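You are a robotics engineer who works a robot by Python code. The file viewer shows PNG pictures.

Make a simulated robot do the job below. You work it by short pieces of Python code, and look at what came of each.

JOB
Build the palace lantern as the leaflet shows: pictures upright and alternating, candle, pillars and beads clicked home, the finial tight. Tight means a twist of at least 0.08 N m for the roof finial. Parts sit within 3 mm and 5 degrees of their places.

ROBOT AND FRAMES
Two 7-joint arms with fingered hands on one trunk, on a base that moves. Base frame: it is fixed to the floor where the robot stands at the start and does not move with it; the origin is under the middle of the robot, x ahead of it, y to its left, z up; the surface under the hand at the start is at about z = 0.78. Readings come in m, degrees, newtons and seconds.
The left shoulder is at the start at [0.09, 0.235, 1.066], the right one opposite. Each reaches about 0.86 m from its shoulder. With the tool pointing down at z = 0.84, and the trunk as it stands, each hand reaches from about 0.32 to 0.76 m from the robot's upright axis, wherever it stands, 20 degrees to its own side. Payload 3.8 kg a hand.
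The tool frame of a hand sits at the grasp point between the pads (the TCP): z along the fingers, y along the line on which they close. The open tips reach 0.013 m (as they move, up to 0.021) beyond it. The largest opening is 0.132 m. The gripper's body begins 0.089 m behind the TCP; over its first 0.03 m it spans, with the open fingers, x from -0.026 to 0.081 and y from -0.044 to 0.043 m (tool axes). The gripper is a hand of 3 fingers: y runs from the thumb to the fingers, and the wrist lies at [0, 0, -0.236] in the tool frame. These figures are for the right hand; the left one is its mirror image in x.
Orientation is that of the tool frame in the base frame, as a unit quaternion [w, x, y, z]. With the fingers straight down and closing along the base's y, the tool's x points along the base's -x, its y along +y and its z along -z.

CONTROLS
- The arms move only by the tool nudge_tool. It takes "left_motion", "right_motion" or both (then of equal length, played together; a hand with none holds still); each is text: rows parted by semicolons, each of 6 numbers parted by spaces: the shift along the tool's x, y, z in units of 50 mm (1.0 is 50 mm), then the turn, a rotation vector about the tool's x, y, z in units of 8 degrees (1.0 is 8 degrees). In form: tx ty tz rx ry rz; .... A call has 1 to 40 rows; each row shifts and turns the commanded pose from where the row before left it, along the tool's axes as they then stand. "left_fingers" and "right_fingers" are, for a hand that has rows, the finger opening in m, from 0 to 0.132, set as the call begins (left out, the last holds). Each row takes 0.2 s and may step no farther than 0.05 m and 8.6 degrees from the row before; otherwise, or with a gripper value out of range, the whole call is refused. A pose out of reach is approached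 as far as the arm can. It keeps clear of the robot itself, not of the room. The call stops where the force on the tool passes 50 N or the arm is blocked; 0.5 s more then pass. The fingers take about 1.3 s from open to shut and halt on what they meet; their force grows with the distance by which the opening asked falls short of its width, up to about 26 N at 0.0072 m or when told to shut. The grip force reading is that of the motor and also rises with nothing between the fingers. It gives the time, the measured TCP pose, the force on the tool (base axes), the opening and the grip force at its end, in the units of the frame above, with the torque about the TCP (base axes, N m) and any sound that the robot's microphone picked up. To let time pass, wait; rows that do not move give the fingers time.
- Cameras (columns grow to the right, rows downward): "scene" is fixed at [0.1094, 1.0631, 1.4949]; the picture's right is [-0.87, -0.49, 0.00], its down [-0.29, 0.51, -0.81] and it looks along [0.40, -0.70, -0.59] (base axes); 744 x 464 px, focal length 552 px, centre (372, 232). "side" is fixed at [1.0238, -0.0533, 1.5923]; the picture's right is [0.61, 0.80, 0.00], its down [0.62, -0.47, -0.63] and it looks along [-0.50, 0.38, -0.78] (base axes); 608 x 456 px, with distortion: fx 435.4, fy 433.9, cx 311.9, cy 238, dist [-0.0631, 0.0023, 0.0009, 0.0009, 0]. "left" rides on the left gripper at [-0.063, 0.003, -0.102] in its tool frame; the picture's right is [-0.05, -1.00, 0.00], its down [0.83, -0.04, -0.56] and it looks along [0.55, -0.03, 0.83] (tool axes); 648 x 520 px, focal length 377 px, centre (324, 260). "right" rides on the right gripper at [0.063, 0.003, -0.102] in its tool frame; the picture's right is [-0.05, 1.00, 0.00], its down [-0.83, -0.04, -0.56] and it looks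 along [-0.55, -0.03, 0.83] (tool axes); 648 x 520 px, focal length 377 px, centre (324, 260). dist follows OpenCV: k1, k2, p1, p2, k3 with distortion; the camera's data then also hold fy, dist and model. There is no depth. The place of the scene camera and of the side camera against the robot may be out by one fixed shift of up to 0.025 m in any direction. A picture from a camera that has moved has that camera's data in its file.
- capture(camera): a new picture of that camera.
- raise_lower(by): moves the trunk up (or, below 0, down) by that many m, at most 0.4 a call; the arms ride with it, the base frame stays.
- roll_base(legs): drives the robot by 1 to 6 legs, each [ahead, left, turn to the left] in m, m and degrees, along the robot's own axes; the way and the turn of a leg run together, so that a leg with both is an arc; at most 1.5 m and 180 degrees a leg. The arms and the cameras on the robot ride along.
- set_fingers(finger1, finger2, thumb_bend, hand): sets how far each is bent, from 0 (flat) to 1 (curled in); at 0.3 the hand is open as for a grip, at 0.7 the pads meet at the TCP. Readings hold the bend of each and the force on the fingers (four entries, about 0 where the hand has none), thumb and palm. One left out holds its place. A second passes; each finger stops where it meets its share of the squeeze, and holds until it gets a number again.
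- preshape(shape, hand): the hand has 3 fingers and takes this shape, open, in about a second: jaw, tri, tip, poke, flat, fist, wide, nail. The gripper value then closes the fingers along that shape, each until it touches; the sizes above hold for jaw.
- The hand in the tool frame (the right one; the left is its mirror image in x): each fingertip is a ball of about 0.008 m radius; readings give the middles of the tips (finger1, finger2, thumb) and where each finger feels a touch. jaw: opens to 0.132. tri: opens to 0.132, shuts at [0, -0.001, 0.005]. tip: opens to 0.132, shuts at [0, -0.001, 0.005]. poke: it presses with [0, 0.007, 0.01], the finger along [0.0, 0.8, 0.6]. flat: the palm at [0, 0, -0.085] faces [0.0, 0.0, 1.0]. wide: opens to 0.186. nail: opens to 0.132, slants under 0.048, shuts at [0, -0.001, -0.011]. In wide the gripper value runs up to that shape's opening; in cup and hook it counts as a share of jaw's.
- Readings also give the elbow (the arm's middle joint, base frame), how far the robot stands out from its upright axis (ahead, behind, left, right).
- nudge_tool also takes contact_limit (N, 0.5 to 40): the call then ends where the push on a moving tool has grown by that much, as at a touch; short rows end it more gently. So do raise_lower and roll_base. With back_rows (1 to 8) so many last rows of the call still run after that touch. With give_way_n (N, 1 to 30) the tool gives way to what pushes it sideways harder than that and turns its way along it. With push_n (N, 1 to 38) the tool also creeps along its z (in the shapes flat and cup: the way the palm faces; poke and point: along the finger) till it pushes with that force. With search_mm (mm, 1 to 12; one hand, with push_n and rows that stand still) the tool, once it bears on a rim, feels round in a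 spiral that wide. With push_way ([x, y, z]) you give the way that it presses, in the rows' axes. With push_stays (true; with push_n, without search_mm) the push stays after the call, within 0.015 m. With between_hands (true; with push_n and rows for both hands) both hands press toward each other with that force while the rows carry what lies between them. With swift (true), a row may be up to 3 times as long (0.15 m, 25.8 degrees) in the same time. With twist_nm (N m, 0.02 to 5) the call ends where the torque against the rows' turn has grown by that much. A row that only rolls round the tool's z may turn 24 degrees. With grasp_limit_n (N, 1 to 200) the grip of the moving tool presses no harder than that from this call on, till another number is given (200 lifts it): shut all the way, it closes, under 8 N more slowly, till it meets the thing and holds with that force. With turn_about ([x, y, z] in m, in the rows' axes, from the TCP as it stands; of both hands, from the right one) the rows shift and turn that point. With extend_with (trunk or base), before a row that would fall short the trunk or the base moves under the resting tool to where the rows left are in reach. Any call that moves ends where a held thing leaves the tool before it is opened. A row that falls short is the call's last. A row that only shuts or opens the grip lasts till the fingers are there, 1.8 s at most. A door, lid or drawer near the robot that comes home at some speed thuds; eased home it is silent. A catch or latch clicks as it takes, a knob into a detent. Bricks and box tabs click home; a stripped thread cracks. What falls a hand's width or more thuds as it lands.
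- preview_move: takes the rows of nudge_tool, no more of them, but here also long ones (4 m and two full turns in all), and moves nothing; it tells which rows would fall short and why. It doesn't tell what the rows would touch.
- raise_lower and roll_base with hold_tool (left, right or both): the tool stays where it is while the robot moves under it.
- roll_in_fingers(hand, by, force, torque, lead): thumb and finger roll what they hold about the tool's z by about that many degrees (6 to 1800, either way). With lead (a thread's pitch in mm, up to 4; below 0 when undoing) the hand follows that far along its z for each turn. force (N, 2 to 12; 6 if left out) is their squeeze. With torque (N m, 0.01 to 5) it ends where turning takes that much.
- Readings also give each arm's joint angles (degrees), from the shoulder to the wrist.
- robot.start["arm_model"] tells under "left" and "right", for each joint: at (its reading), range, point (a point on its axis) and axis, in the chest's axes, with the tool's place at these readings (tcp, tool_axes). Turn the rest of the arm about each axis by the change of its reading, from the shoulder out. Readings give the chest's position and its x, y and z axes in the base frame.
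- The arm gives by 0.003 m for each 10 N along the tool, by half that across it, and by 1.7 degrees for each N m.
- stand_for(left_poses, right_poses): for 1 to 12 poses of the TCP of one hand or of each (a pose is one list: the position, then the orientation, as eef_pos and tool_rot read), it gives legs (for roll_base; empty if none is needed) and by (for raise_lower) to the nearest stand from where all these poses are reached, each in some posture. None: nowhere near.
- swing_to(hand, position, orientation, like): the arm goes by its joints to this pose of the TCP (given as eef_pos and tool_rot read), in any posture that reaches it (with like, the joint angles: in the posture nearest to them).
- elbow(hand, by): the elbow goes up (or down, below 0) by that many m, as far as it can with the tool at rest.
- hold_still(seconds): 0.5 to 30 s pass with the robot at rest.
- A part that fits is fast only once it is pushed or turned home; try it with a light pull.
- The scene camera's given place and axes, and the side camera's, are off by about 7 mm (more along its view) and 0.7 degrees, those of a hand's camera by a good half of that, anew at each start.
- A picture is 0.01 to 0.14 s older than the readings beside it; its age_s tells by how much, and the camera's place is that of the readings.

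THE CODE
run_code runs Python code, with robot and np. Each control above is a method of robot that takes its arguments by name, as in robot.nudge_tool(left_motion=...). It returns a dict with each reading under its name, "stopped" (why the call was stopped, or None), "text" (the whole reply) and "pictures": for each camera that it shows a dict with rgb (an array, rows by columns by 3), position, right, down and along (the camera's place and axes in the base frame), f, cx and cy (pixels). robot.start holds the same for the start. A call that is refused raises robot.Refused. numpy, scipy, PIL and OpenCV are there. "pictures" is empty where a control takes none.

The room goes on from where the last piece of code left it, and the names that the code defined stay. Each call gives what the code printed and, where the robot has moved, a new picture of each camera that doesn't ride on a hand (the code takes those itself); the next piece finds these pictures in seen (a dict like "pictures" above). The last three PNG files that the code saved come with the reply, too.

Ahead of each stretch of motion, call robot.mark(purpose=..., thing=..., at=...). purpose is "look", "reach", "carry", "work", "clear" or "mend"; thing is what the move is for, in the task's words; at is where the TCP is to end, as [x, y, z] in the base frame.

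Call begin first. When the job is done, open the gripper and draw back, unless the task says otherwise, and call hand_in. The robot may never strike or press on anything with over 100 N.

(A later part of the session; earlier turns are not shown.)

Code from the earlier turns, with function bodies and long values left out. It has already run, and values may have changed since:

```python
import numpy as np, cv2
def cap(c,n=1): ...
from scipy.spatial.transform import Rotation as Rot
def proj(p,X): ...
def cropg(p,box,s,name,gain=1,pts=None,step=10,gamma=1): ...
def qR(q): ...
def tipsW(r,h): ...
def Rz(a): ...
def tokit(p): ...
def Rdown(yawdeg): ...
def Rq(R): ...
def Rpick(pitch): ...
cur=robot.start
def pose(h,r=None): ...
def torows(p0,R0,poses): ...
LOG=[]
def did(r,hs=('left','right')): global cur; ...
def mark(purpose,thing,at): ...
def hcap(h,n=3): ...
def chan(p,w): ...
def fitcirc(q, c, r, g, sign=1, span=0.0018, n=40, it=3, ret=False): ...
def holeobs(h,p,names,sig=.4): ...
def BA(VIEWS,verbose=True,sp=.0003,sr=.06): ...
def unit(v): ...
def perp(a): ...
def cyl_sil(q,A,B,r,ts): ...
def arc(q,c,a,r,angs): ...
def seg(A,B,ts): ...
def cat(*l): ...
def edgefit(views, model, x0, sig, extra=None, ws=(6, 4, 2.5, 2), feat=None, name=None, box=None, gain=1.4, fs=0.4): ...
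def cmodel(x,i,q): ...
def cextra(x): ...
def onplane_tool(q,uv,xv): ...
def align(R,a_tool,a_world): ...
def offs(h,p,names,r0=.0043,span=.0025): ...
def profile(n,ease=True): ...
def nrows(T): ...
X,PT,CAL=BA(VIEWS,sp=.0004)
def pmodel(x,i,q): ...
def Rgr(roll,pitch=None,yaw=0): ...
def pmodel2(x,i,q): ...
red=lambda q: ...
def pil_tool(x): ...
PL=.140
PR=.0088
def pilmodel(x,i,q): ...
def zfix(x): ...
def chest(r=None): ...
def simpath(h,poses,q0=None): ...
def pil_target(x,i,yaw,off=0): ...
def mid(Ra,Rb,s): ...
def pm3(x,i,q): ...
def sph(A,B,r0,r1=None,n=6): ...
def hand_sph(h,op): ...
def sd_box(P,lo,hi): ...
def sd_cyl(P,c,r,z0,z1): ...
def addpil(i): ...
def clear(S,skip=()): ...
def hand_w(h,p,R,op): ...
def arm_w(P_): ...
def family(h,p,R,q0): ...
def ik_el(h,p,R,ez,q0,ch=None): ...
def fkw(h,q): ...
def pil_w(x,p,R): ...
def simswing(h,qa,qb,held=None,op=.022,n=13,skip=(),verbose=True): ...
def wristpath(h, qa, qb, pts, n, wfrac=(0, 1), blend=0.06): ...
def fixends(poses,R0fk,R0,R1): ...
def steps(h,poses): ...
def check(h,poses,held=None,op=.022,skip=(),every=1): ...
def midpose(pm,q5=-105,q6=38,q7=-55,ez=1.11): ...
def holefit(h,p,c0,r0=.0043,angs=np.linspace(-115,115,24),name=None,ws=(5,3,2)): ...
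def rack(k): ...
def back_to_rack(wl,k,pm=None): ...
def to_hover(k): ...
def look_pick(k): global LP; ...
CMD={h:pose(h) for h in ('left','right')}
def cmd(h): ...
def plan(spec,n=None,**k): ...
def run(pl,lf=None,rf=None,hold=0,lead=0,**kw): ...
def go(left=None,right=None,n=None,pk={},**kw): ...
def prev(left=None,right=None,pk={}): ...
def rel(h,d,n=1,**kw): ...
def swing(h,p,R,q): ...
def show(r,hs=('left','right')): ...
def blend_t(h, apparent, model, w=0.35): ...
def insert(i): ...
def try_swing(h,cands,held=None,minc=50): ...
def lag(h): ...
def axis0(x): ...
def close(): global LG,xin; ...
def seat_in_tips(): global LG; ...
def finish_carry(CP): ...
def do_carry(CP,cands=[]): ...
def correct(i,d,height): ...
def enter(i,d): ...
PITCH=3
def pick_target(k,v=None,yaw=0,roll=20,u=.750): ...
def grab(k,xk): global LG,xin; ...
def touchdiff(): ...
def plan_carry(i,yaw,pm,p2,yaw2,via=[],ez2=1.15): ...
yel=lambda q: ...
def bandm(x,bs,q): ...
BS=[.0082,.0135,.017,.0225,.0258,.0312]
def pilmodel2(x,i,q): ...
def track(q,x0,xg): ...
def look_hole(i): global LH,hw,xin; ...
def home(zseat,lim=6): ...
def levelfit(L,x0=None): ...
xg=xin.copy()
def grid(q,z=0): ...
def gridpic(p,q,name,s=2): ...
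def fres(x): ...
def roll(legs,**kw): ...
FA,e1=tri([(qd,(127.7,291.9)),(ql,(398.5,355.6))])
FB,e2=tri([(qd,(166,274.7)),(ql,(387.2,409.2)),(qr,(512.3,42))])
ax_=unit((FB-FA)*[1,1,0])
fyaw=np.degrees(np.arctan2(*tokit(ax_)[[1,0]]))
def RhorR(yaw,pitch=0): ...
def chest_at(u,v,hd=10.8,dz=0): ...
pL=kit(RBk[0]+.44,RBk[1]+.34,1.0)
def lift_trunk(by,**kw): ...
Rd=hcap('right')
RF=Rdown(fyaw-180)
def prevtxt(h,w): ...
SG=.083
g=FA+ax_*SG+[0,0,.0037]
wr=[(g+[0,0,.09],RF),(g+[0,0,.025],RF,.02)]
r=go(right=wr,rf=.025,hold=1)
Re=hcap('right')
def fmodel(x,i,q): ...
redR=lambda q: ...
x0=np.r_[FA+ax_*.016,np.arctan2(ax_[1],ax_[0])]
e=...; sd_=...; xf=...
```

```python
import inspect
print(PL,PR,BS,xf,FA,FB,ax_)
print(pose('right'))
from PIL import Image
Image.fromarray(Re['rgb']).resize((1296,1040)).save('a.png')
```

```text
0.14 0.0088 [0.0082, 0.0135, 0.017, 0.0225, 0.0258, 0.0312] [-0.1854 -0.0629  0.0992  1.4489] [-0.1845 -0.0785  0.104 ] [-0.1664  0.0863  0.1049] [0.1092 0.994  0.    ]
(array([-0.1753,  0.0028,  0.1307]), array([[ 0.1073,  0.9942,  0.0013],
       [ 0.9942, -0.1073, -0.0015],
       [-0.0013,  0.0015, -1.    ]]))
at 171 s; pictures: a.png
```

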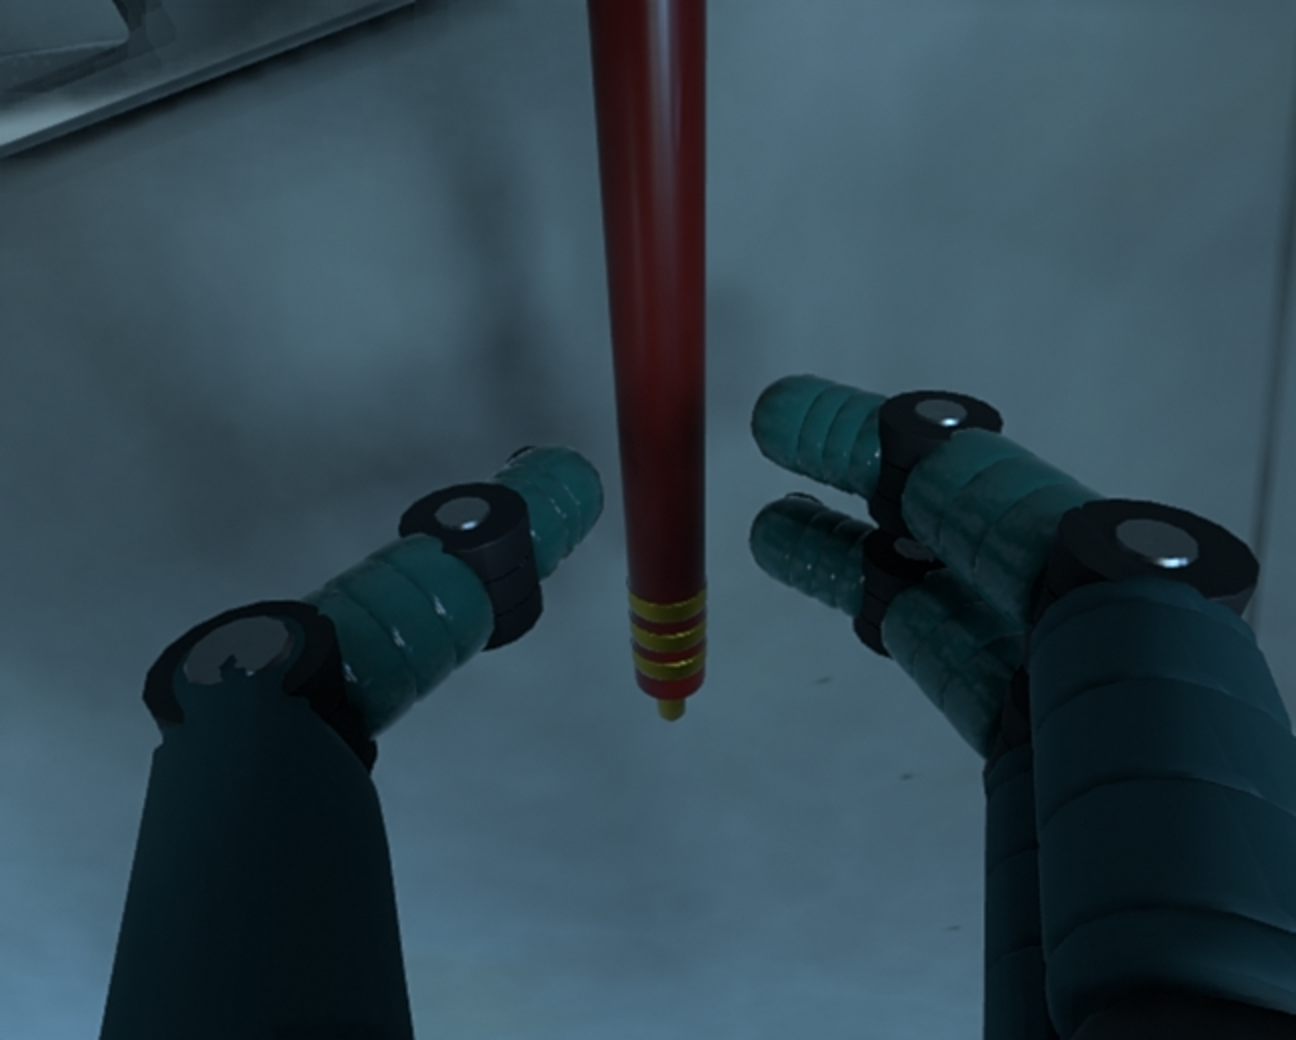

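```python
VR=[CAL('right',Rd),CAL('right',Re)]
for sh in (0.004,0.006,0.008):
    x0=xf.copy(); x0[:2]-=sh*np.array([np.cos(xf[3]),np.sin(xf[3])]); x0[2]=.102
    x,sd_,e=edgefit(VR,fmodel,x0,[.004,.004,.004,.03],ws=(4,2.5,2),name='a.png' if sh==.006 else None,gain=2.2)
    print(sh,x,np.degrees(x[3]),sd_,e)
    if sh==.006: xf2=x
```

```text
0.004 [-0.1861 -0.0682  0.0996  1.4493] 83.04150680676828 [0.0001 0.0001 0.0002 0.0016] 0.24769531101212539
0.006 [-0.1867 -0.0717  0.0992  1.4475] 82.93354606158609 [0.0002 0.0002 0.0002 0.002 ] 0.2640475527797315
0.008 [-0.1867 -0.0717  0.0993  1.4471] 82.91410094043606 [0.0002 0.0002 0.0002 0.0021] 0.3004116049275519
at 171 s; pictures: a.png
```

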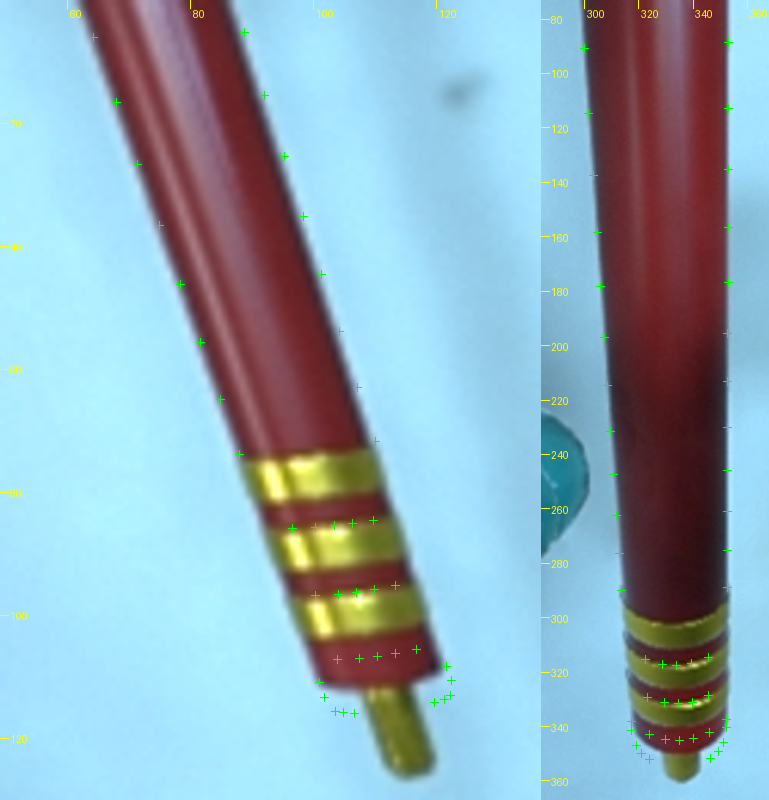

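```python
def fmodel2(x,i,q):
    a=unit([np.cos(x[3]),np.sin(x[3]),x[4]]); A=np.array([x[0],x[1],x[2]]); B=A+a*PL
    ts=[np.r_[.015,.03,np.linspace(.25,.6,8)],np.r_[.015,.03,np.linspace(.25,.85,12)]][i]
    return cat(cyl_sil(q,A,B,PR,ts),*[arc(q,A+a*b,a,.0092,[-35,-15,0,15,35]) for b in BS],arc(q,A+a*.0005,a,PR-.0003,[-70,-55,-40,40,55,70]),cyl_sil(q,A,A-a*.016,.0036,[.55,.7]))
x0=np.array([-0.1861,-0.0682,0.0996,1.4493,0])
for s_ in (1e-5,.03):
    x,sd_,e=edgefit(VR,fmodel2,x0,[.004,.004,.004,.03,s_],ws=(2.5,2),name='a.png' if s_<1e-3 else 'b.png',gain=2.2)
    print(x,np.degrees(x[3]),sd_,e)
    if s_<1e-3: xf2=x
    else: xf3=x
# single-view fits (scale from radius and band spacing)
x,sd_,e=edgefit([VR[1]],lambda x,i,q:fmodel2(x,1,q),xf2,[.004,.004,.004,.03,.03],ws=(2.5,2)); print('Re only',x,sd_,e)
x,sd_,e=edgefit([VR[1]],lambda x,i,q:fmodel2(x,1,q),xf2,[.004,.004,.004,.03,1e-5],ws=(2.5,2)); print('Re only level',x,sd_,e)
print(xg,axis0(xg))
```

```text
[-0.1861 -0.0683  0.0994  1.4491 -0.    ] 83.02810803527198 [0.0001 0.0001 0.0001 0.0013 0.    ] 0.15609424028883082
[-0.1861 -0.0683  0.0995  1.4488 -0.0071] 83.01093086464053 [0.0001 0.0001 0.0002 0.0012 0.0071] 0.2363109766882911
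Re only [-0.1862 -0.0697  0.0982  1.4496 -0.0124] [0.0001 0.0005 0.0006 0.001  0.0068] 0.1101531396219345
Re only level [-0.1862 -0.0697  0.0978  1.4496 -0.    ] [0.0001 0.0006 0.0006 0.001  0.    ] 0.11744779461581893
[ 0.0881 -0.0003  0.0077 -0.0042 -0.0499] [ 0.     -0.0007  0.0033]
at 171 s; pictures: a.png, b.png
```

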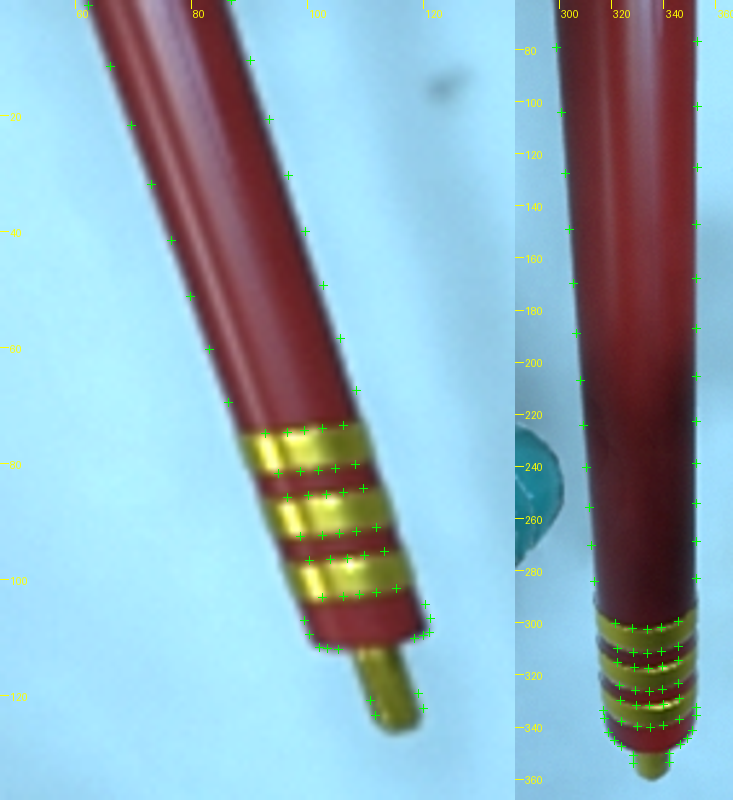

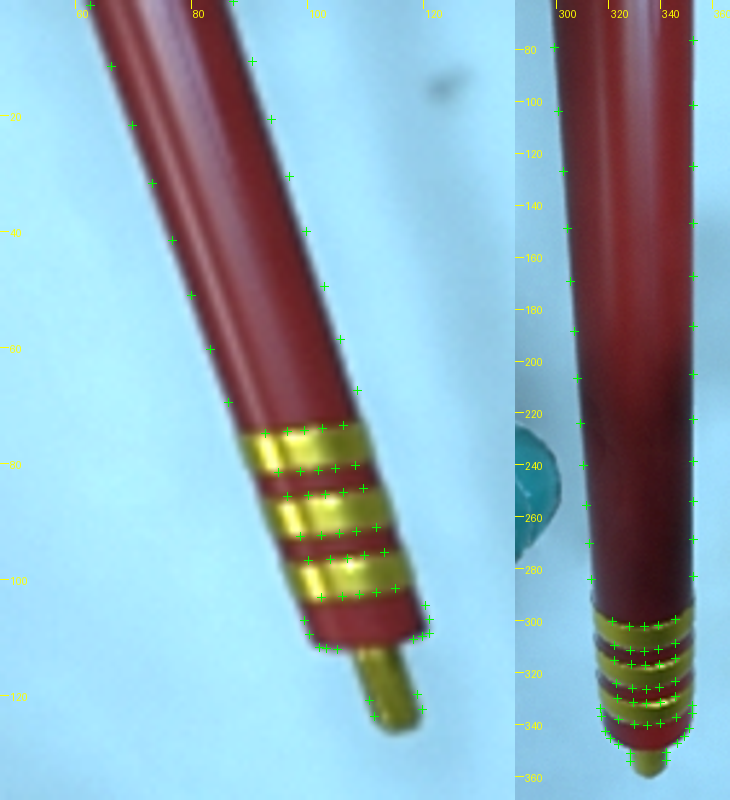

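```python
a=np.array([np.cos(xf2[3]),np.sin(xf2[3]),0]); A=xf2[:3]
pm,Rm=pose('right'); pc,Rc=cmd('right')
print('tips',cur['right_fingertips'] if 'right_fingertips' in cur else [k for k in cur if 'finger' in k])
Rg=Rz(xf2[3]-np.arctan2(Rm[1,0],Rm[0,0]))@Rc
g=A+a*.070+Rg@[0,.0007,0]; g[2]=.0990+.0037
g=g-np.r_[(pm-pc)[:2],0]
print(g,prevtxt('right',[(g,Rg)]))
mark('mend','fallen pillar',g)
p1=g+[0,0,.008]
r=run({'right':[(pc+(p1-pc)*k/4,mid(Rc,Rg,min(1,k/2))) for k in range(1,5)]+[(p1+(g-p1)*k/4,Rg) for k in range(1,5)]},contact_limit=2)
print(r['text'])
Rf_=hcap('right'); Image.fromarray(Rf_['rgb']).resize((1296,1040)).save('a.png')
```

```text
tips [[0.0112, 0.0198, 0.0052], [-0.0117, 0.0205, 0.0052], [-0.0005, -0.0206, 0.0038]]
[-0.177   0.0023  0.1027] (1, "right hand would fall short: row 1 (row 1: the arm would meet the robot's body; short by 0.008 m and 0.0 degrees; no clear posture reaches the last pose from here; it does with the base 0.071 m ahead and 0.071 to the left; with extend_with the robot looks for a place from which the rows are in reach)")
t 172.6 stopped: 
  right kit [-0.1726  0.0341  0.108 ] F [-0.1, 0.0, -0.6] T [0.0, 0.04, -0.01] open 0.0254 grip 0.1 q [26, 46, -69, 96, -4, -50, 102]
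   lag right [ 0.9 -1.3  5.3] [0.   0.   0.19]
time_s: 172.6
left_eef_pos: [0.0519, 0.6365, 0.7597]
left_tool_rot: [-0.001, -0.096, 0.995, 0.003]
left_contact_force: [-0.5, 0.5, 0.4]
left_wrist_torque: [-0.02, 0.02, 0.01]
left_opening: 0.04
left_grasp_force: 0.0
left_shape: jaw
left_bend: [0.58, 0.58, 0.57]
left_finger forces: [0.0, 0.0, 0.0, 0.1, 0.1, 0.0]
left_fingertips: [[-0.0121, 0.0283, 0.0064], [0.0119, 0.0283, 0.0051], [0.0008, -0.0292, 0.0041]]
left_joint angles: [103.3, 107.7, -31.2, 119.9, -64.3, 106.8, -41.3]
left_elbow: [-0.1878, 0.7867, 0.8995]
right_eef_pos: [-0.1759, 0.0012, 0.108]
right_tool_rot: [0.0, 0.748, 0.663, 0.0]
right_contact_force: [-0.1, 0.0, -0.6]
right_wrist_torque: [0.0, 0.04, -0.01]
right_opening: 0.0254
right_grasp_force: 0.1
right_shape: jaw
right_bend: [0.63, 0.63, 0.62]
right_finger forces: [0.0, 0.0, 0.1, 0.1, 0.0, 0.0]
right_fingertips: [[0.0112, 0.0198, 0.0052], [-0.0117, 0.0205, 0.0052], [-0.0005, -0.0206, 0.0038]]
right_joint angles: [26.0, 46.4, -68.6, 95.5, -4.0, -50.3, 102.4]
right_elbow: [-0.1538, -0.2086, 0.5578]
right joints allow a turn about the tool's z of: [150.0, -340.0]
trunk travel left (down, up): [-0.123, 0.359]
robot x, y, heading: [-0.3168, 0.2196, 10.6]
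stands out: [0.526, 0.305, 0.606, 0.519]
chest position: [-0.2179, 0.2354, 0.8245]
chest axes: [[0.718, 0.1352, -0.6828], [-0.1851, 0.9827, 0.0], [0.671, 0.1264, 0.7306]]
at 173 s; pictures: scene, side, a.png
```

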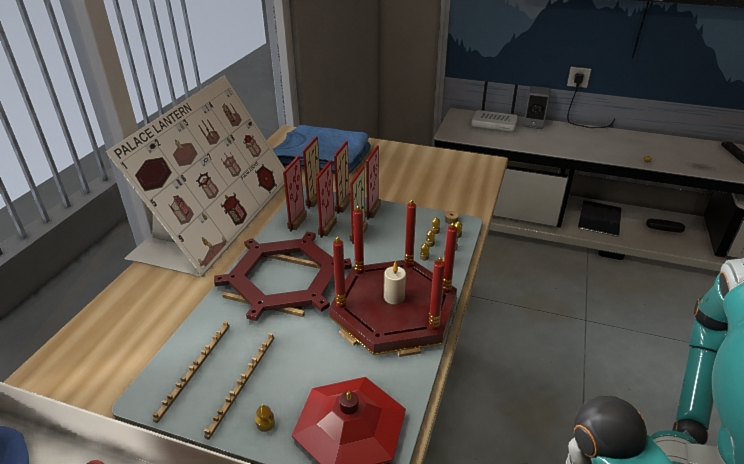

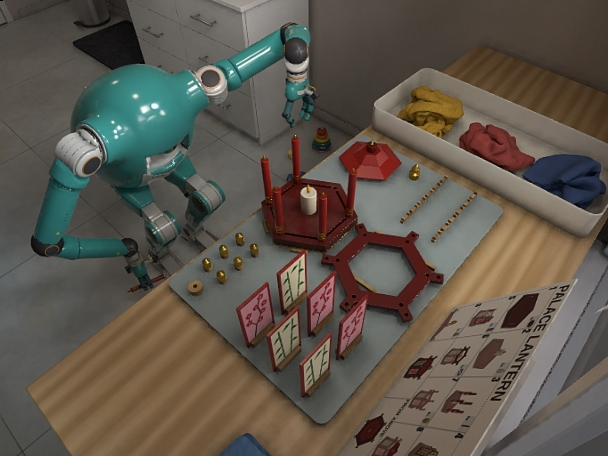

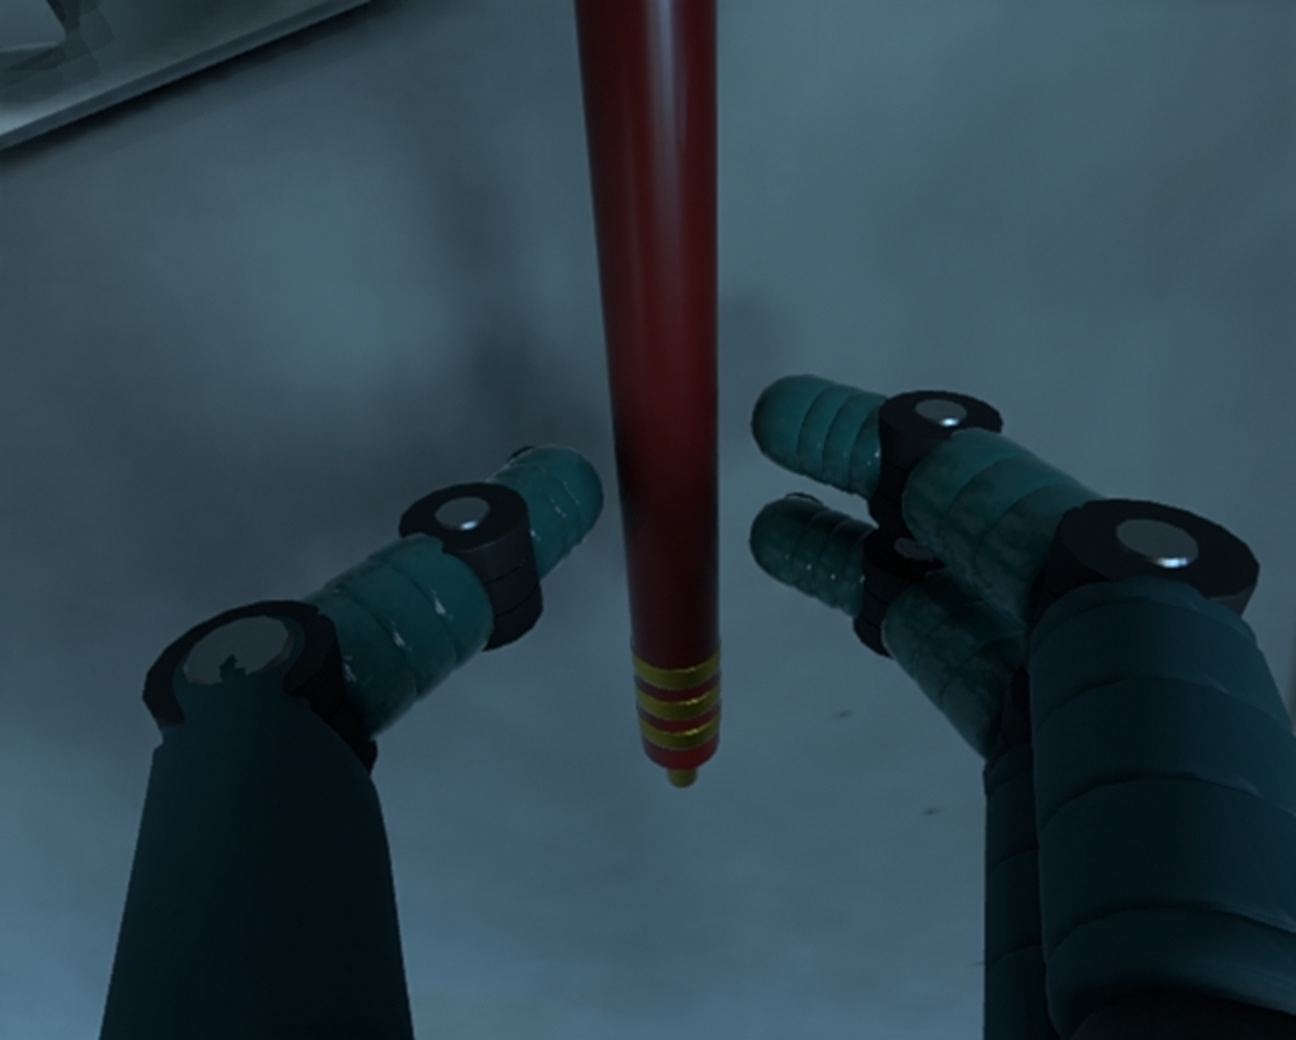

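```python
CMD['right']=pose('right'); pm,Rm=pose('right')
import re
def short(h,w):
    n,t=prevtxt(h,w); m=re.findall(r'short by ([0-9.]+) m and ([0-9.]+)',t)
    return t[:230] if 'fall short' in t else 'ok'
for s in (0.07,0.05,0.035,0.02,0.0,-0.02):
    for z in (.108,.105,.1027):
        p=A+a*s; p[2]=z
        print(s,z,short('right',[(np.r_[p[:2],.112],Rg),(p,Rg)]))
```

```text
0.07 0.108 ok
0.07 0.105 right hand would fall short: row 1 (row 1: the arm would meet the robot's body; short by 0.003 m and 0.0 degrees; no clear posture reaches the last pose from here; it does with the base 0.071 m ahead and 0.071 to the left; with ex
0.07 0.1027 right hand would fall short: row 1 (row 1: the arm would meet the robot's body; short by 0.006 m and 0.0 degrees; no clear posture reaches the last pose from here; it does with the base 0.071 m ahead and 0.071 to the left; with ex
0.05 0.108 ok
0.05 0.105 right hand would fall short: row 1 (row 1: the arm would meet the robot's body; short by 0.02 m and 0.0 degrees; no clear posture reaches the last pose from here; it does with the base 0.071 m ahead and 0.071 to the left; with ext
0.05 0.1027 right hand would fall short: row 1 (row 1: the arm would meet the robot's body; short by 0.021 m and 0.0 degrees; no clear posture reaches the last pose from here; it does with the base 0.071 m ahead and 0.071 to the left; with ex
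0.035 0.108 ok
0.035 0.105 right hand would fall short: row 1 (row 1: the arm would meet the robot's body; short by 0.034 m and 0.0 degrees; no clear posture reaches the last pose from here; it does with the base 0.071 m ahead and 0.071 to the left; with ex
0.035 0.1027 right hand would fall short: row 1 (row 1: the arm would meet the robot's body; short by 0.036 m and 0.0 degrees; no clear posture reaches the last pose from here; it does with the base 0.071 m ahead and 0.071 to the left; with ex
0.02 0.108 ok
0.02 0.105 right hand would fall short: row 2 (row 2: the arm would meet the robot's body; short by 0.011 m and 0.0 degrees; no clear posture reaches the last pose from here; it does with the base 0.071 m ahead and 0.071 to the left; it does
0.02 0.1027 right hand would fall short: row 2 (row 2: the arm would meet the robot's body; short by 0.015 m and 0.0 degrees; no clear posture reaches the last pose from here; it does with the base 0.071 m ahead and 0.071 to the left; it does
0.0 0.108 ok
0.0 0.105 ok
0.0 0.1027 ok
-0.02 0.108 ok
-0.02 0.105 ok
-0.02 0.1027 ok
at 173 s; pictures: scene, side
```

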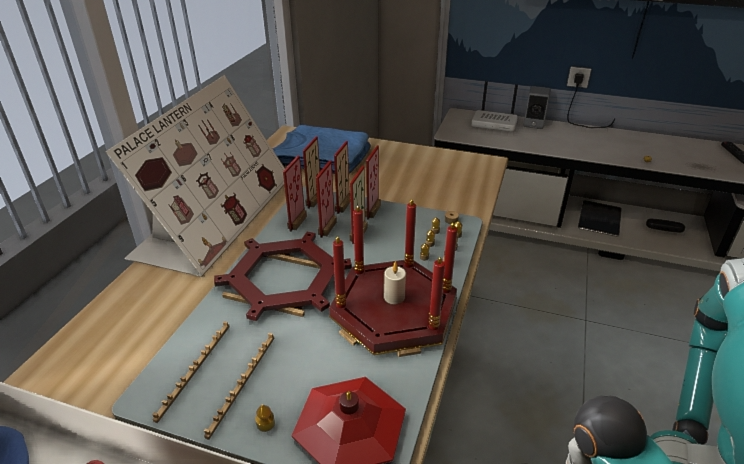

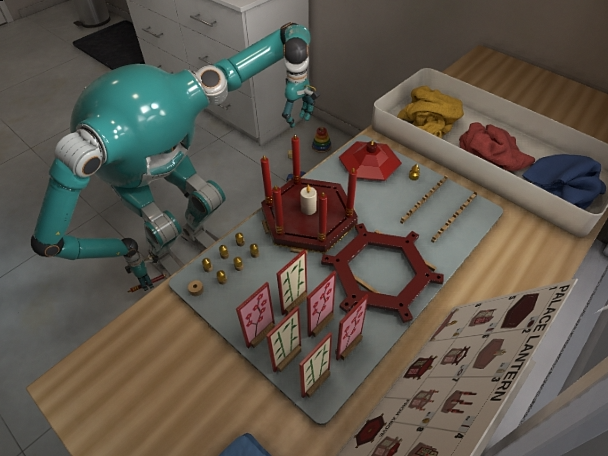

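```python
for L in LOG:
    t=L.get('left_touch')
    if t and 30<L['time_s']<110: print(L['time_s'],L['left_opening'],np.round(L['left_finger forces'][:4],0),[round(v[2]*1e3,1) for v in L['left_fingertips']],t,L['left_contact_force'],(L['stopped'] or '')[:30])
def okp(p,R): return 'fall short' not in prevtxt('right',[(np.r_[p[:2],.112],R),(p,R,.004)])[1]
for z in (.1035,.102,.098):
    lo,hi=-.02,.04
    for k in range(6):
        s=(lo+hi)/2; p=A+a*s; p[2]=z
        if okp(p,Rg): lo=s
        else: hi=s
    x,y,hd=cur['robot x, y, heading']; p=A+a*lo
    print(z,round(lo,4),'r of finger1',np.linalg.norm((p+Rg@[.0112,.0198,0])[:2]-[x,y]),'thumb',np.linalg.norm((p+Rg@[0,-.0206,0])[:2]-[x,y]))
print([ (s,round(np.linalg.norm((A+a*s)[:2]-[x,y]),4)) for s in (0,.02,.04,.07,.14)])
```

```text
31.1 0.0154 [12. 12.  0.  0.] [5.2, 5.7, 3.0] [[-0.0121, 0.0089, 0.0041], [0.0118, 0.0093, 0.0058], [-0.0002, -0.0078, 0.0026]] [-0.2, -0.2, -0.4] 
33.3 0.0154 [12. 12.  0.  0.] [5.2, 5.7, 3.0] [[-0.0115, 0.0093, 0.0037], [0.0118, 0.0087, 0.0047], [0.0003, -0.009, 0.0034]] [-0.2, 0.3, 1.2] stopped in row 7 (left hand): 
34.0 0.0154 [11. 11.  0.  0.] [5.2, 5.7, 3.0] [[-0.0117, 0.0078, 0.004], [0.0111, 0.0093, 0.0049], [0.0002, -0.009, 0.0031]] [-1.3, 1.6, -1.9] 
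45.2 0.0147 [12. 12.  0.  0.] [5.1, 5.3, 3.2] [[-0.0108, 0.0097, 0.0034], [0.0113, 0.0089, 0.0057], [-0.0004, -0.0091, 0.0038]] [0.8, -0.6, -0.8] 
48.4 0.0147 [12. 11.  0.  0.] [5.1, 5.3, 3.2] [[-0.0106, 0.0099, 0.0041], [0.0113, 0.0096, 0.005], [-0.0002, -0.0093, 0.004]] [-0.8, -0.5, -0.8] 
51.8 0.0147 [12. 11.  0.  0.] [5.1, 5.3, 3.2] [[-0.0109, 0.0089, 0.0044], [0.0119, 0.0085, 0.0048], [-0.0005, -0.0086, 0.0042]] [-0.3, 0.2, -0.6] 
52.9 0.0146 [12. 11.  0.  0.] [5.1, 5.3, 3.2] [[-0.0107, 0.0087, 0.0042], [0.0105, 0.0078, 0.005], [0.0, -0.0086, 0.0032]] [0.4, -0.1, 0.0] 
54.9 0.0146 [12. 11.  0.  0.] [5.1, 5.5, 3.2] [[-0.0109, 0.0095, 0.0041], [0.0103, 0.0078, 0.0052], [-0.0003, -0.0084, 0.0045]] [-0.8, -0.3, 6.6] 
55.5 0.0146 [12. 11.  0.  0.] [5.1, 5.5, 3.2] [[-0.0111, 0.009, 0.0041], [0.0119, 0.0071, 0.005], [-0.0004, -0.0088, 0.0035]] [-1.0, -0.1, -1.1] 
65.5 0.0144 [12. 12.  0.  0.] [4.5, 4.7, 2.8] [[-0.011, 0.0092, 0.0046], [0.0109, 0.0091, 0.0063], [0.0, -0.0086, 0.0048]] [0.6, -0.1, -0.2] 
68.3 0.0142 [12. 11.  0.  0.] [4.5, 4.7, 2.8] [[-0.0111, 0.0092, 0.0037], [0.0112, 0.009, 0.0061], [0.0005, -0.0092, 0.0053]] [0.2, -0.5, -0.6] 
70.6 0.0142 [12. 10.  0.  0.] [4.5, 4.8, 2.8] [[-0.0114, 0.0094, 0.0057], [0.0108, 0.0088, 0.0054], [-0.0004, -0.0086, 0.0052]] [-0.3, 0.4, -0.8] 
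72.5 0.0142 [12. 10.  0.  0.] [4.5, 4.8, 2.8] [[-0.0118, 0.0094, 0.0051], [0.0116, 0.0081, 0.0061], [0.0001, -0.0092, 0.0047]] [0.3, -0.6, -1.1] 
84.7 0.0205 [0. 0. 0. 0.] [6.2, 6.4, 3.5] [None, None, [-0.0053, -0.0213, 0.0145]] [1.2, -0.1, 1.0] 
85.7 0.014 [11. 12.  0.  0.] [5.1, 5.2, 3.2] [[-0.0111, 0.0087, 0.0039], [0.0115, 0.0092, 0.005], [0.0, -0.01, 0.0031]] [-0.4, 0.4, -0.3] 
88.5 0.0145 [11. 12.  0.  0.] [5.1, 5.2, 3.2] [[-0.0114, 0.0088, 0.0027], [0.0104, 0.0085, 0.0053], [0.0006, -0.0089, 0.0033]] [0.1, -0.5, -0.6] 
90.5 0.0145 [11. 12.  0.  0.] [5.1, 5.2, 3.2] [[-0.0115, 0.0086, 0.0029], [0.0116, 0.0084, 0.0053], [-0.0001, -0.0078, 0.0033]] [-0.3, 0.4, -0.6] 
92.5 0.0146 [11. 12.  0.  0.] [5.1, 5.2, 3.2] [[-0.0114, 0.0096, 0.0028], [0.0106, 0.0089, 0.005], [0.0001, -0.0082, 0.004]] [-0.6, -0.3, 1.1] 
93.4 0.0146 [11. 12.  0.  0.] [5.1, 5.2, 3.2] [[-0.0111, 0.0099, 0.003], [0.0114, 0.0091, 0.0053], [0.0005, -0.0081, 0.0026]] [0.1, -0.2, -0.9] 
95.1 0.0146 [11. 12.  0.  0.] [5.1, 5.2, 3.2] [[-0.0111, 0.0093, 0.0034], [0.0112, 0.0092, 0.0051], [0.0003, -0.0076, 0.0032]] [-0.2, 0.3, -0.8] 
97.0 0.0147 [11. 13.  0.  0.] [5.1, 5.2, 3.2] [[-0.0111, 0.0086, 0.0032], [0.0106, 0.0088, 0.0057], [0.0001, -0.0078, 0.0034]] [-0.8, 0.4, 1.8] stopped in row 6 (left hand): 
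97.9 0.0147 [11. 13.  0.  0.] [5.1, 5.2, 3.2] [[-0.0113, 0.0092, 0.0027], [0.011, 0.0091, 0.0047], [-0.0007, -0.0073, 0.003]] [0.4, 0.5, -5.8] 
108.9 0.0146 [12. 11.  0.  0.] [4.9, 4.8, 3.4] [[-0.0122, 0.0085, 0.005], [0.0121, 0.0089, 0.0046], [0.0007, -0.0089, 0.0032]] [-0.2, -0.4, 0.4] 
0.1035 0.0306 r of finger1 0.293384105674989 thumb 0.2792663887277687
0.102 0.0391 r of finger1 0.2868733320882979 thumb 0.2720736583474537
0.098 0.0138 r of finger1 0.3066875144161459 thumb 0.2938505486187048
[(0, np.float64(0.3162)), (0.02, np.float64(0.2993)), (0.04, np.float64(0.2828)), (0.07, np.float64(0.259)), (0.14, np.float64(0.2097))]
at 173 s; pictures: scene, side
```

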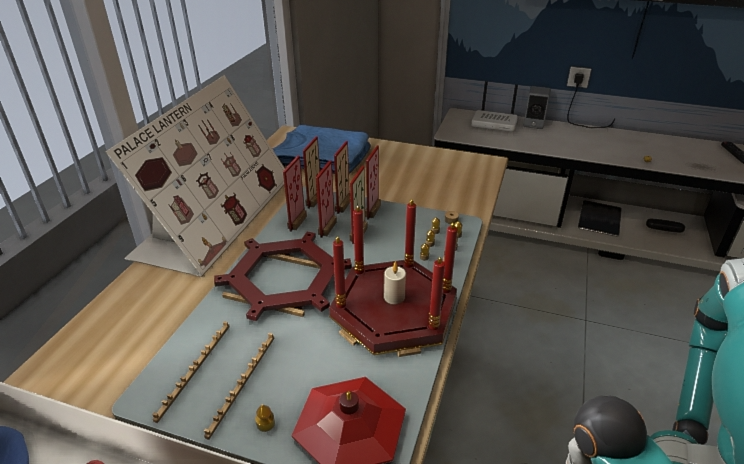

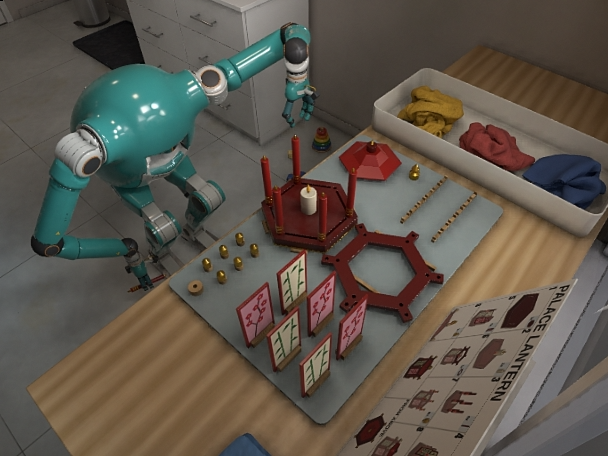

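```python
def sh2(p,R):
    pc,Rc=cmd('right'); top=np.r_[p[:2],.111]
    P=[(pc+(top-pc)*k/3,R) for k in (1,2,3)]+[(top+(p-top)*k/4,R) for k in (1,2,3,4)]
    t=robot.preview_move(right_motion='; '.join(torows(pc,Rc,P)))['text'].split('\nright fingertips')[0]
    m=re.findall(r'short by ([0-9.]+) m',t)
    return ('%4s'%m[0][2:] if m else '  ??') if 'fall short' in t else '  ok'
ss=np.arange(0.005,0.075,.005)
print('      ',' '.join('%4d'%round(s*1e3) for s in ss))
for z in (.106,.105,.104,.103,.102,.1,.095):
    print(z,' '.join(sh2(np.r_[(A+a*s)[:2],z],Rg) for s in ss))
p=np.r_[(A+a*.035)[:2],.102]; pc,Rc=cmd('right'); top=np.r_[p[:2],.111]
P=[(pc+(top-pc)*k/3,Rg) for k in (1,2,3)]+[(top+(p-top)*k/4,Rg) for k in (1,2,3,4)]
print(robot.preview_move(right_motion='; '.join(torows(pc,Rc,P)))['text'][:900])
```

```text
5   10   15   20   25   30   35   40   45   50   55   60   65   70
0.106   ok   ok   ok   ok   ok   ok   ok   ok   ok   ok   ok   ok   ok   ok
0.105   ok   ok   ok   ok   ok   ok   ok   ok   ok   ok   ok   ok   ok   ok
0.104   ok   ok   ok   ok   ok   ok   ok   ok   ok   ok   ok   ok   ok   ok
0.103   ok   ok   ok   ok   ok   ok   ok   ok   ok   ok   ok   ok   ok   ok
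0.102   ok   ok   ok   ok   ok   ok   ok   ok   ok   ok   ok   ok   ok   ok
0.1   ok   ok   ok   ok   ok   ok   ok   ok   ok   ok   ok   ok   ok   ok
0.095   ok   ok  003  004  004  004  004  004  004  004  004  004  004  004
every row is in reach
right fingertips at the last pose, as now bent (base frame): [[-0.16, -0.024, 0.098], [-0.163, -0.048, 0.098], [-0.202, -0.031, 0.099]]
at 173 s; pictures: scene, side
```

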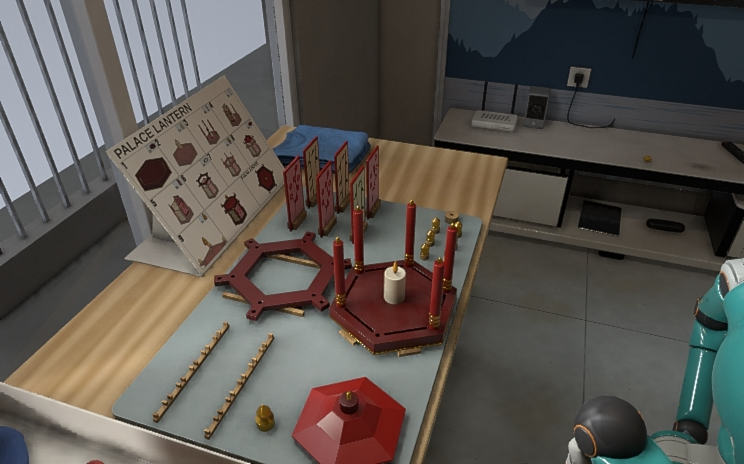

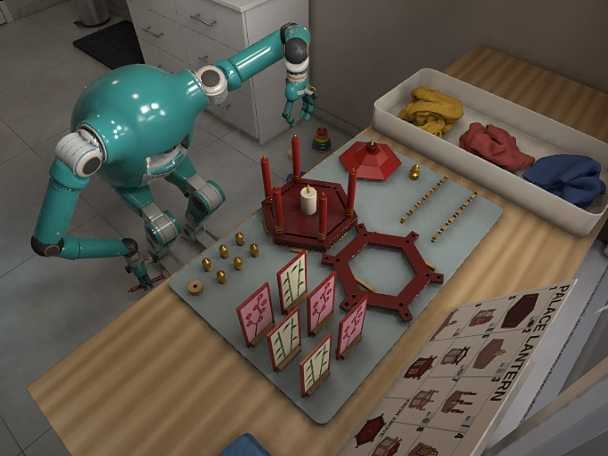

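```python
def sh3(p,R,full=False):
    pc,Rc=cmd('right'); top=np.r_[p[:2],.112]
    P=[(pc+(top-pc)*k/3,R) for k in (1,2,3)]+[(p,R)]
    t=robot.preview_move(right_motion='; '.join(torows(pc,Rc,P)))['text']
    if full: return t
    m=re.findall(r'short by ([0-9.]+) m',t)
    return ('%4s'%m[0][2:] if m else '  ??') if 'fall short' in t else '  ok'
ss=np.arange(0.008,0.034,.002)
print('      ',' '.join('%4d'%round(s*1e3) for s in ss))
for z in (.104,.102,.1,.097):
    print(z,' '.join(sh3(np.r_[(A+a*s)[:2],z],Rg) for s in ss))
print(sh3(np.r_[(A+a*.05)[:2],.095],Rg,True)[-200:])
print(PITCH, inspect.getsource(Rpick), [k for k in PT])
for L in LOG:
    if 'left_touch' in L and L['left_touch'] and 'snap' in L['text']: print(L['time_s'],tokit(L['left_eef_pos']).round(3),np.round(L['left_joint angles']),tokit([*L['robot x, y, heading'][:2],0]).round(3),L['robot x, y, heading'][2],tokit(qR(L['left_tool_rot'])[:,2]).round(2),L['chest position'])
```

```text
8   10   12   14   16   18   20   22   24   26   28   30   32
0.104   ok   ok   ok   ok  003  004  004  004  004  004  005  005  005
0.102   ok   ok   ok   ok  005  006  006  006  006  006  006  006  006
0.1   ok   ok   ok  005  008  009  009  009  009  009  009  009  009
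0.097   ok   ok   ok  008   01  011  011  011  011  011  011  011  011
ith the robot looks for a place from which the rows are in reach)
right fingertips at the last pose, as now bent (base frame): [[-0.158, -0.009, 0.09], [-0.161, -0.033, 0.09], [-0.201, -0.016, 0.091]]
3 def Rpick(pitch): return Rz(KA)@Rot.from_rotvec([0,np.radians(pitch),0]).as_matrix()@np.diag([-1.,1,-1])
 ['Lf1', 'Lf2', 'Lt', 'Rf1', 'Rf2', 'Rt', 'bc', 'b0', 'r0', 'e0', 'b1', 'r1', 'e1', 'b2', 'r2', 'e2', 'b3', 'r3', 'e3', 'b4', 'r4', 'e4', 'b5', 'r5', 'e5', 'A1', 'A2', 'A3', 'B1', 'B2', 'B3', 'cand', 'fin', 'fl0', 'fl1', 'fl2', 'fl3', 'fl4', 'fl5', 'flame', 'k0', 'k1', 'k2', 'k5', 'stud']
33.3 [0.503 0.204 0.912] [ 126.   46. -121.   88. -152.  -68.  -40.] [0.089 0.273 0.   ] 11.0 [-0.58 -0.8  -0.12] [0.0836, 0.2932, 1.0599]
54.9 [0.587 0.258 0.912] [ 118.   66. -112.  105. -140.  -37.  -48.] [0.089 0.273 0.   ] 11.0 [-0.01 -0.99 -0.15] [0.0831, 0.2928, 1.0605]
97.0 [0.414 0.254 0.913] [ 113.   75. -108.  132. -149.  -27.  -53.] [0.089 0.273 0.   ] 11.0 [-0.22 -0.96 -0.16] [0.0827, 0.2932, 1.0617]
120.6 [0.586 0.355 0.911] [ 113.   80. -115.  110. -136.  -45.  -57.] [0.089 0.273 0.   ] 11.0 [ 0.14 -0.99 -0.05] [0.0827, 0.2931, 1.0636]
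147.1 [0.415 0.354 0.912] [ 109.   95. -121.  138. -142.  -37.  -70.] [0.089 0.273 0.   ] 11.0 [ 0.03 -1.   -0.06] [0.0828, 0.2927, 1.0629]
at 173 s; pictures: scene, side
```

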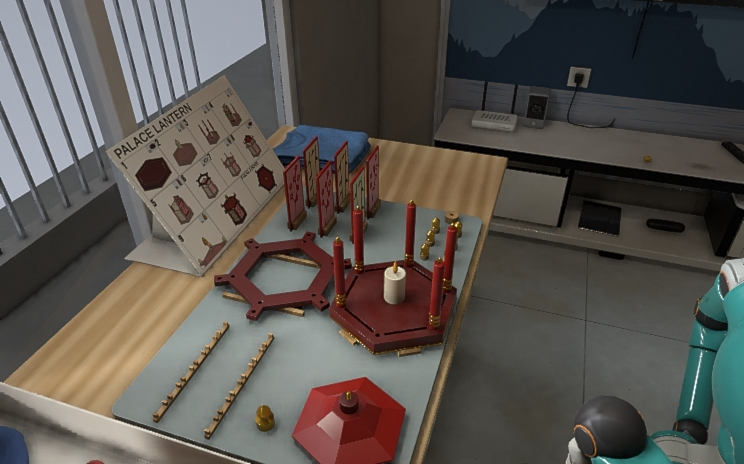

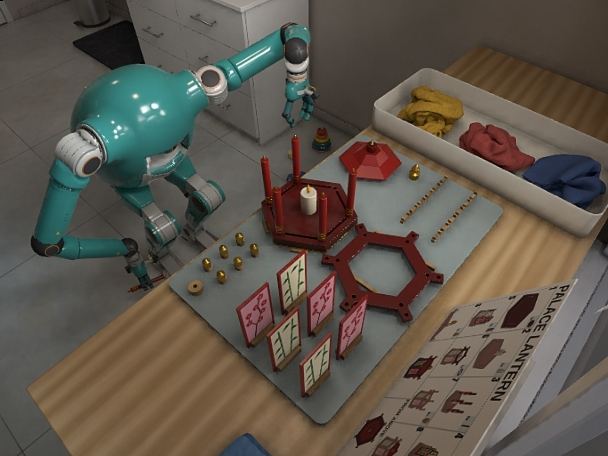

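```python
VR3=[CAL('right',Rd),CAL('right',Re),CAL('right',Rf_)]
xf4,sd_,e=edgefit(VR3,lambda x,i,q:fmodel2(x,min(i,1),q),xf2,[.004,.004,.004,.03,1e-5],ws=(2.5,2)); print(xf4,sd_,e)
x5,sd_,e=edgefit(VR3[2:],lambda x,i,q:fmodel2(x,1,q),xf2,[.004,.004,.004,.03,1e-5],ws=(2.5,2)); print(x5,sd_,e)
A=xf4[:3]; a=np.array([np.cos(xf4[3]),np.sin(xf4[3]),0])
def gp(s,th,dz=0):
    R=Rg@Rot.from_rotvec([np.radians(th),0,0]).as_matrix(); return A+a*s-R@[0,-.0007,.0038+dz],R
for th in (14,18):
  for s in (.022,.025,.028,.031,.034):
    o=[]
    for dz in (0,-.003):
        pc,Rc=cmd('right'); top,R=gp(s,th,.012); p,R=gp(s,th,dz)
        P=[(pc+(top-pc)*k/3,mid(Rc,R,k/3)) for k in (1,2,3)]+[(p,R)]
        t=robot.preview_move(right_motion='; '.join(torows(pc,Rc,P)))['text']; m=re.findall(r'row (\d): [^;]*; short by ([0-9.]+) m',t); o.append(m if 'fall short' in t else 'ok')
    print(th,s,o)
```

```text
[-0.186  -0.0683  0.0993  1.4474  0.    ] [0.0001 0.0001 0.0001 0.0011 0.    ] 0.3651553574877855
[-0.1855 -0.0691  0.0974  1.4506 -0.    ] [0.0001 0.0005 0.0004 0.0009 0.    ] 0.14500475282644293
14 0.022 ['ok', 'ok']
14 0.025 ['ok', 'ok']
14 0.028 ['ok', 'ok']
14 0.031 [[('4', '0.003')], [('4', '0.006')]]
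14 0.034 [[('4', '0.007')], [('4', '0.011')]]
18 0.022 ['ok', 'ok']
18 0.025 ['ok', 'ok']
18 0.028 ['ok', 'ok']
18 0.031 [[('4', '0.005')], [('4', '0.007')]]
18 0.034 [[('4', '0.009')], [('4', '0.012')]]
at 173 s; pictures: scene, side
```

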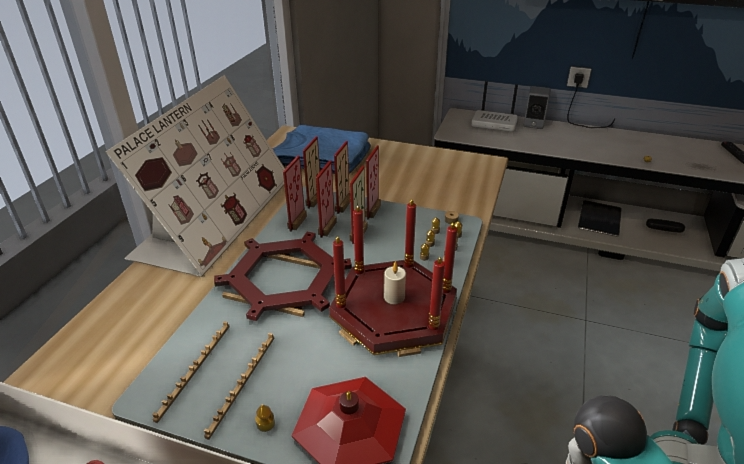

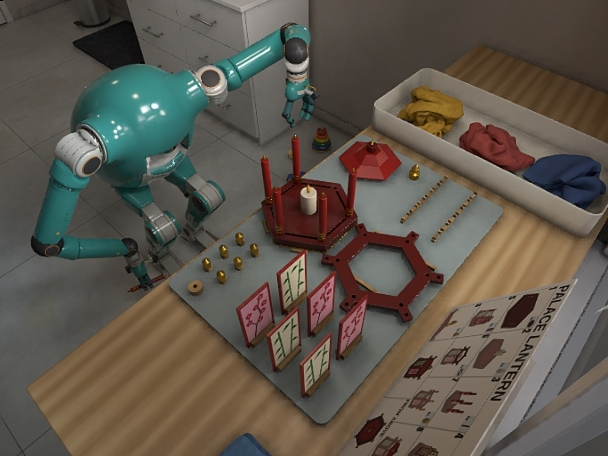

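```python
A=xf4[:3].copy(); A[2]=.0987
pc,Rc=cmd('right'); top,R=gp(.025,16,.010); g,R=gp(.025,16,0)
mark('mend','fallen pillar',g)
r=run({'right':[(pc+(top-pc)*s+[0,0,.003*np.sin(np.pi*s)],mid(Rc,R,s)) for s in (.2,.5,.8,1)]+[(top+(g-top)*s,R) for s in (.4,.8,1)]},contact_limit=2,hold=1)
print(r.get('right_touch'))
Rg_=hcap('right'); q=CAL('right',Rg_)
def fmodel3(x,i,q):
    a=unit([np.cos(x[3]),np.sin(x[3]),x[4]]); A=np.array([x[0],x[1],x[2]]); B=A+a*PL
    return cat(cyl_sil(q,A,B,PR,np.linspace(.33,.62,12)),*[arc(q,A+a*b,a,.0092,[-35,-15,0,15,35]) for b in BS],arc(q,A+a*.0005,a,PR-.0003,[-70,-55,-40,40,55,70]))
x6,sd_,e=edgefit([q],fmodel3,xf4,[.004,.004,.004,.03,1e-5],ws=(4,2.5,2),name='b.png',gain=2); print(x6,sd_,e)
pm,Rm=pose('right')
for x in (xf4,x6):
    aa=np.array([np.cos(x[3]),np.sin(x[3]),0]); f=Rm.T@(x[:3]-pm); at=Rm.T@aa; print('axis at tips',((f-at*f[0]/at[0])*1e3).round(1),f.round(4),at.round(3))
Image.fromarray(Rg_['rgb']).resize((1296,1040)).save('a.png')
```

```text
t 175.4 stopped: 
  right kit [-0.1855 -0.0097  0.1025] F [0.9, -0.5, -0.3] T [-0.03, 0.01, -0.01] open 0.0254 grip 0.0 q [36, 54, -76, 90, 28, -39, 87]
   lag right [ 0.7 -0.8  0.3] [-0.32 -0.22 -0.  ]
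None
[-0.1851 -0.0687  0.0985  1.4482 -0.    ] [0.0002 0.0003 0.0003 0.0017 0.    ] 0.15002283132437447
axis at tips [ 0.  -1.6  3.8] [-0.0245 -0.0016  0.0039] [ 1.    -0.001 -0.004]
axis at tips [ 0.  -0.6  4.3] [-0.0248 -0.0005  0.0044] [ 1.    -0.002 -0.004]
at 175 s; pictures: scene, side, b.png, a.png
```

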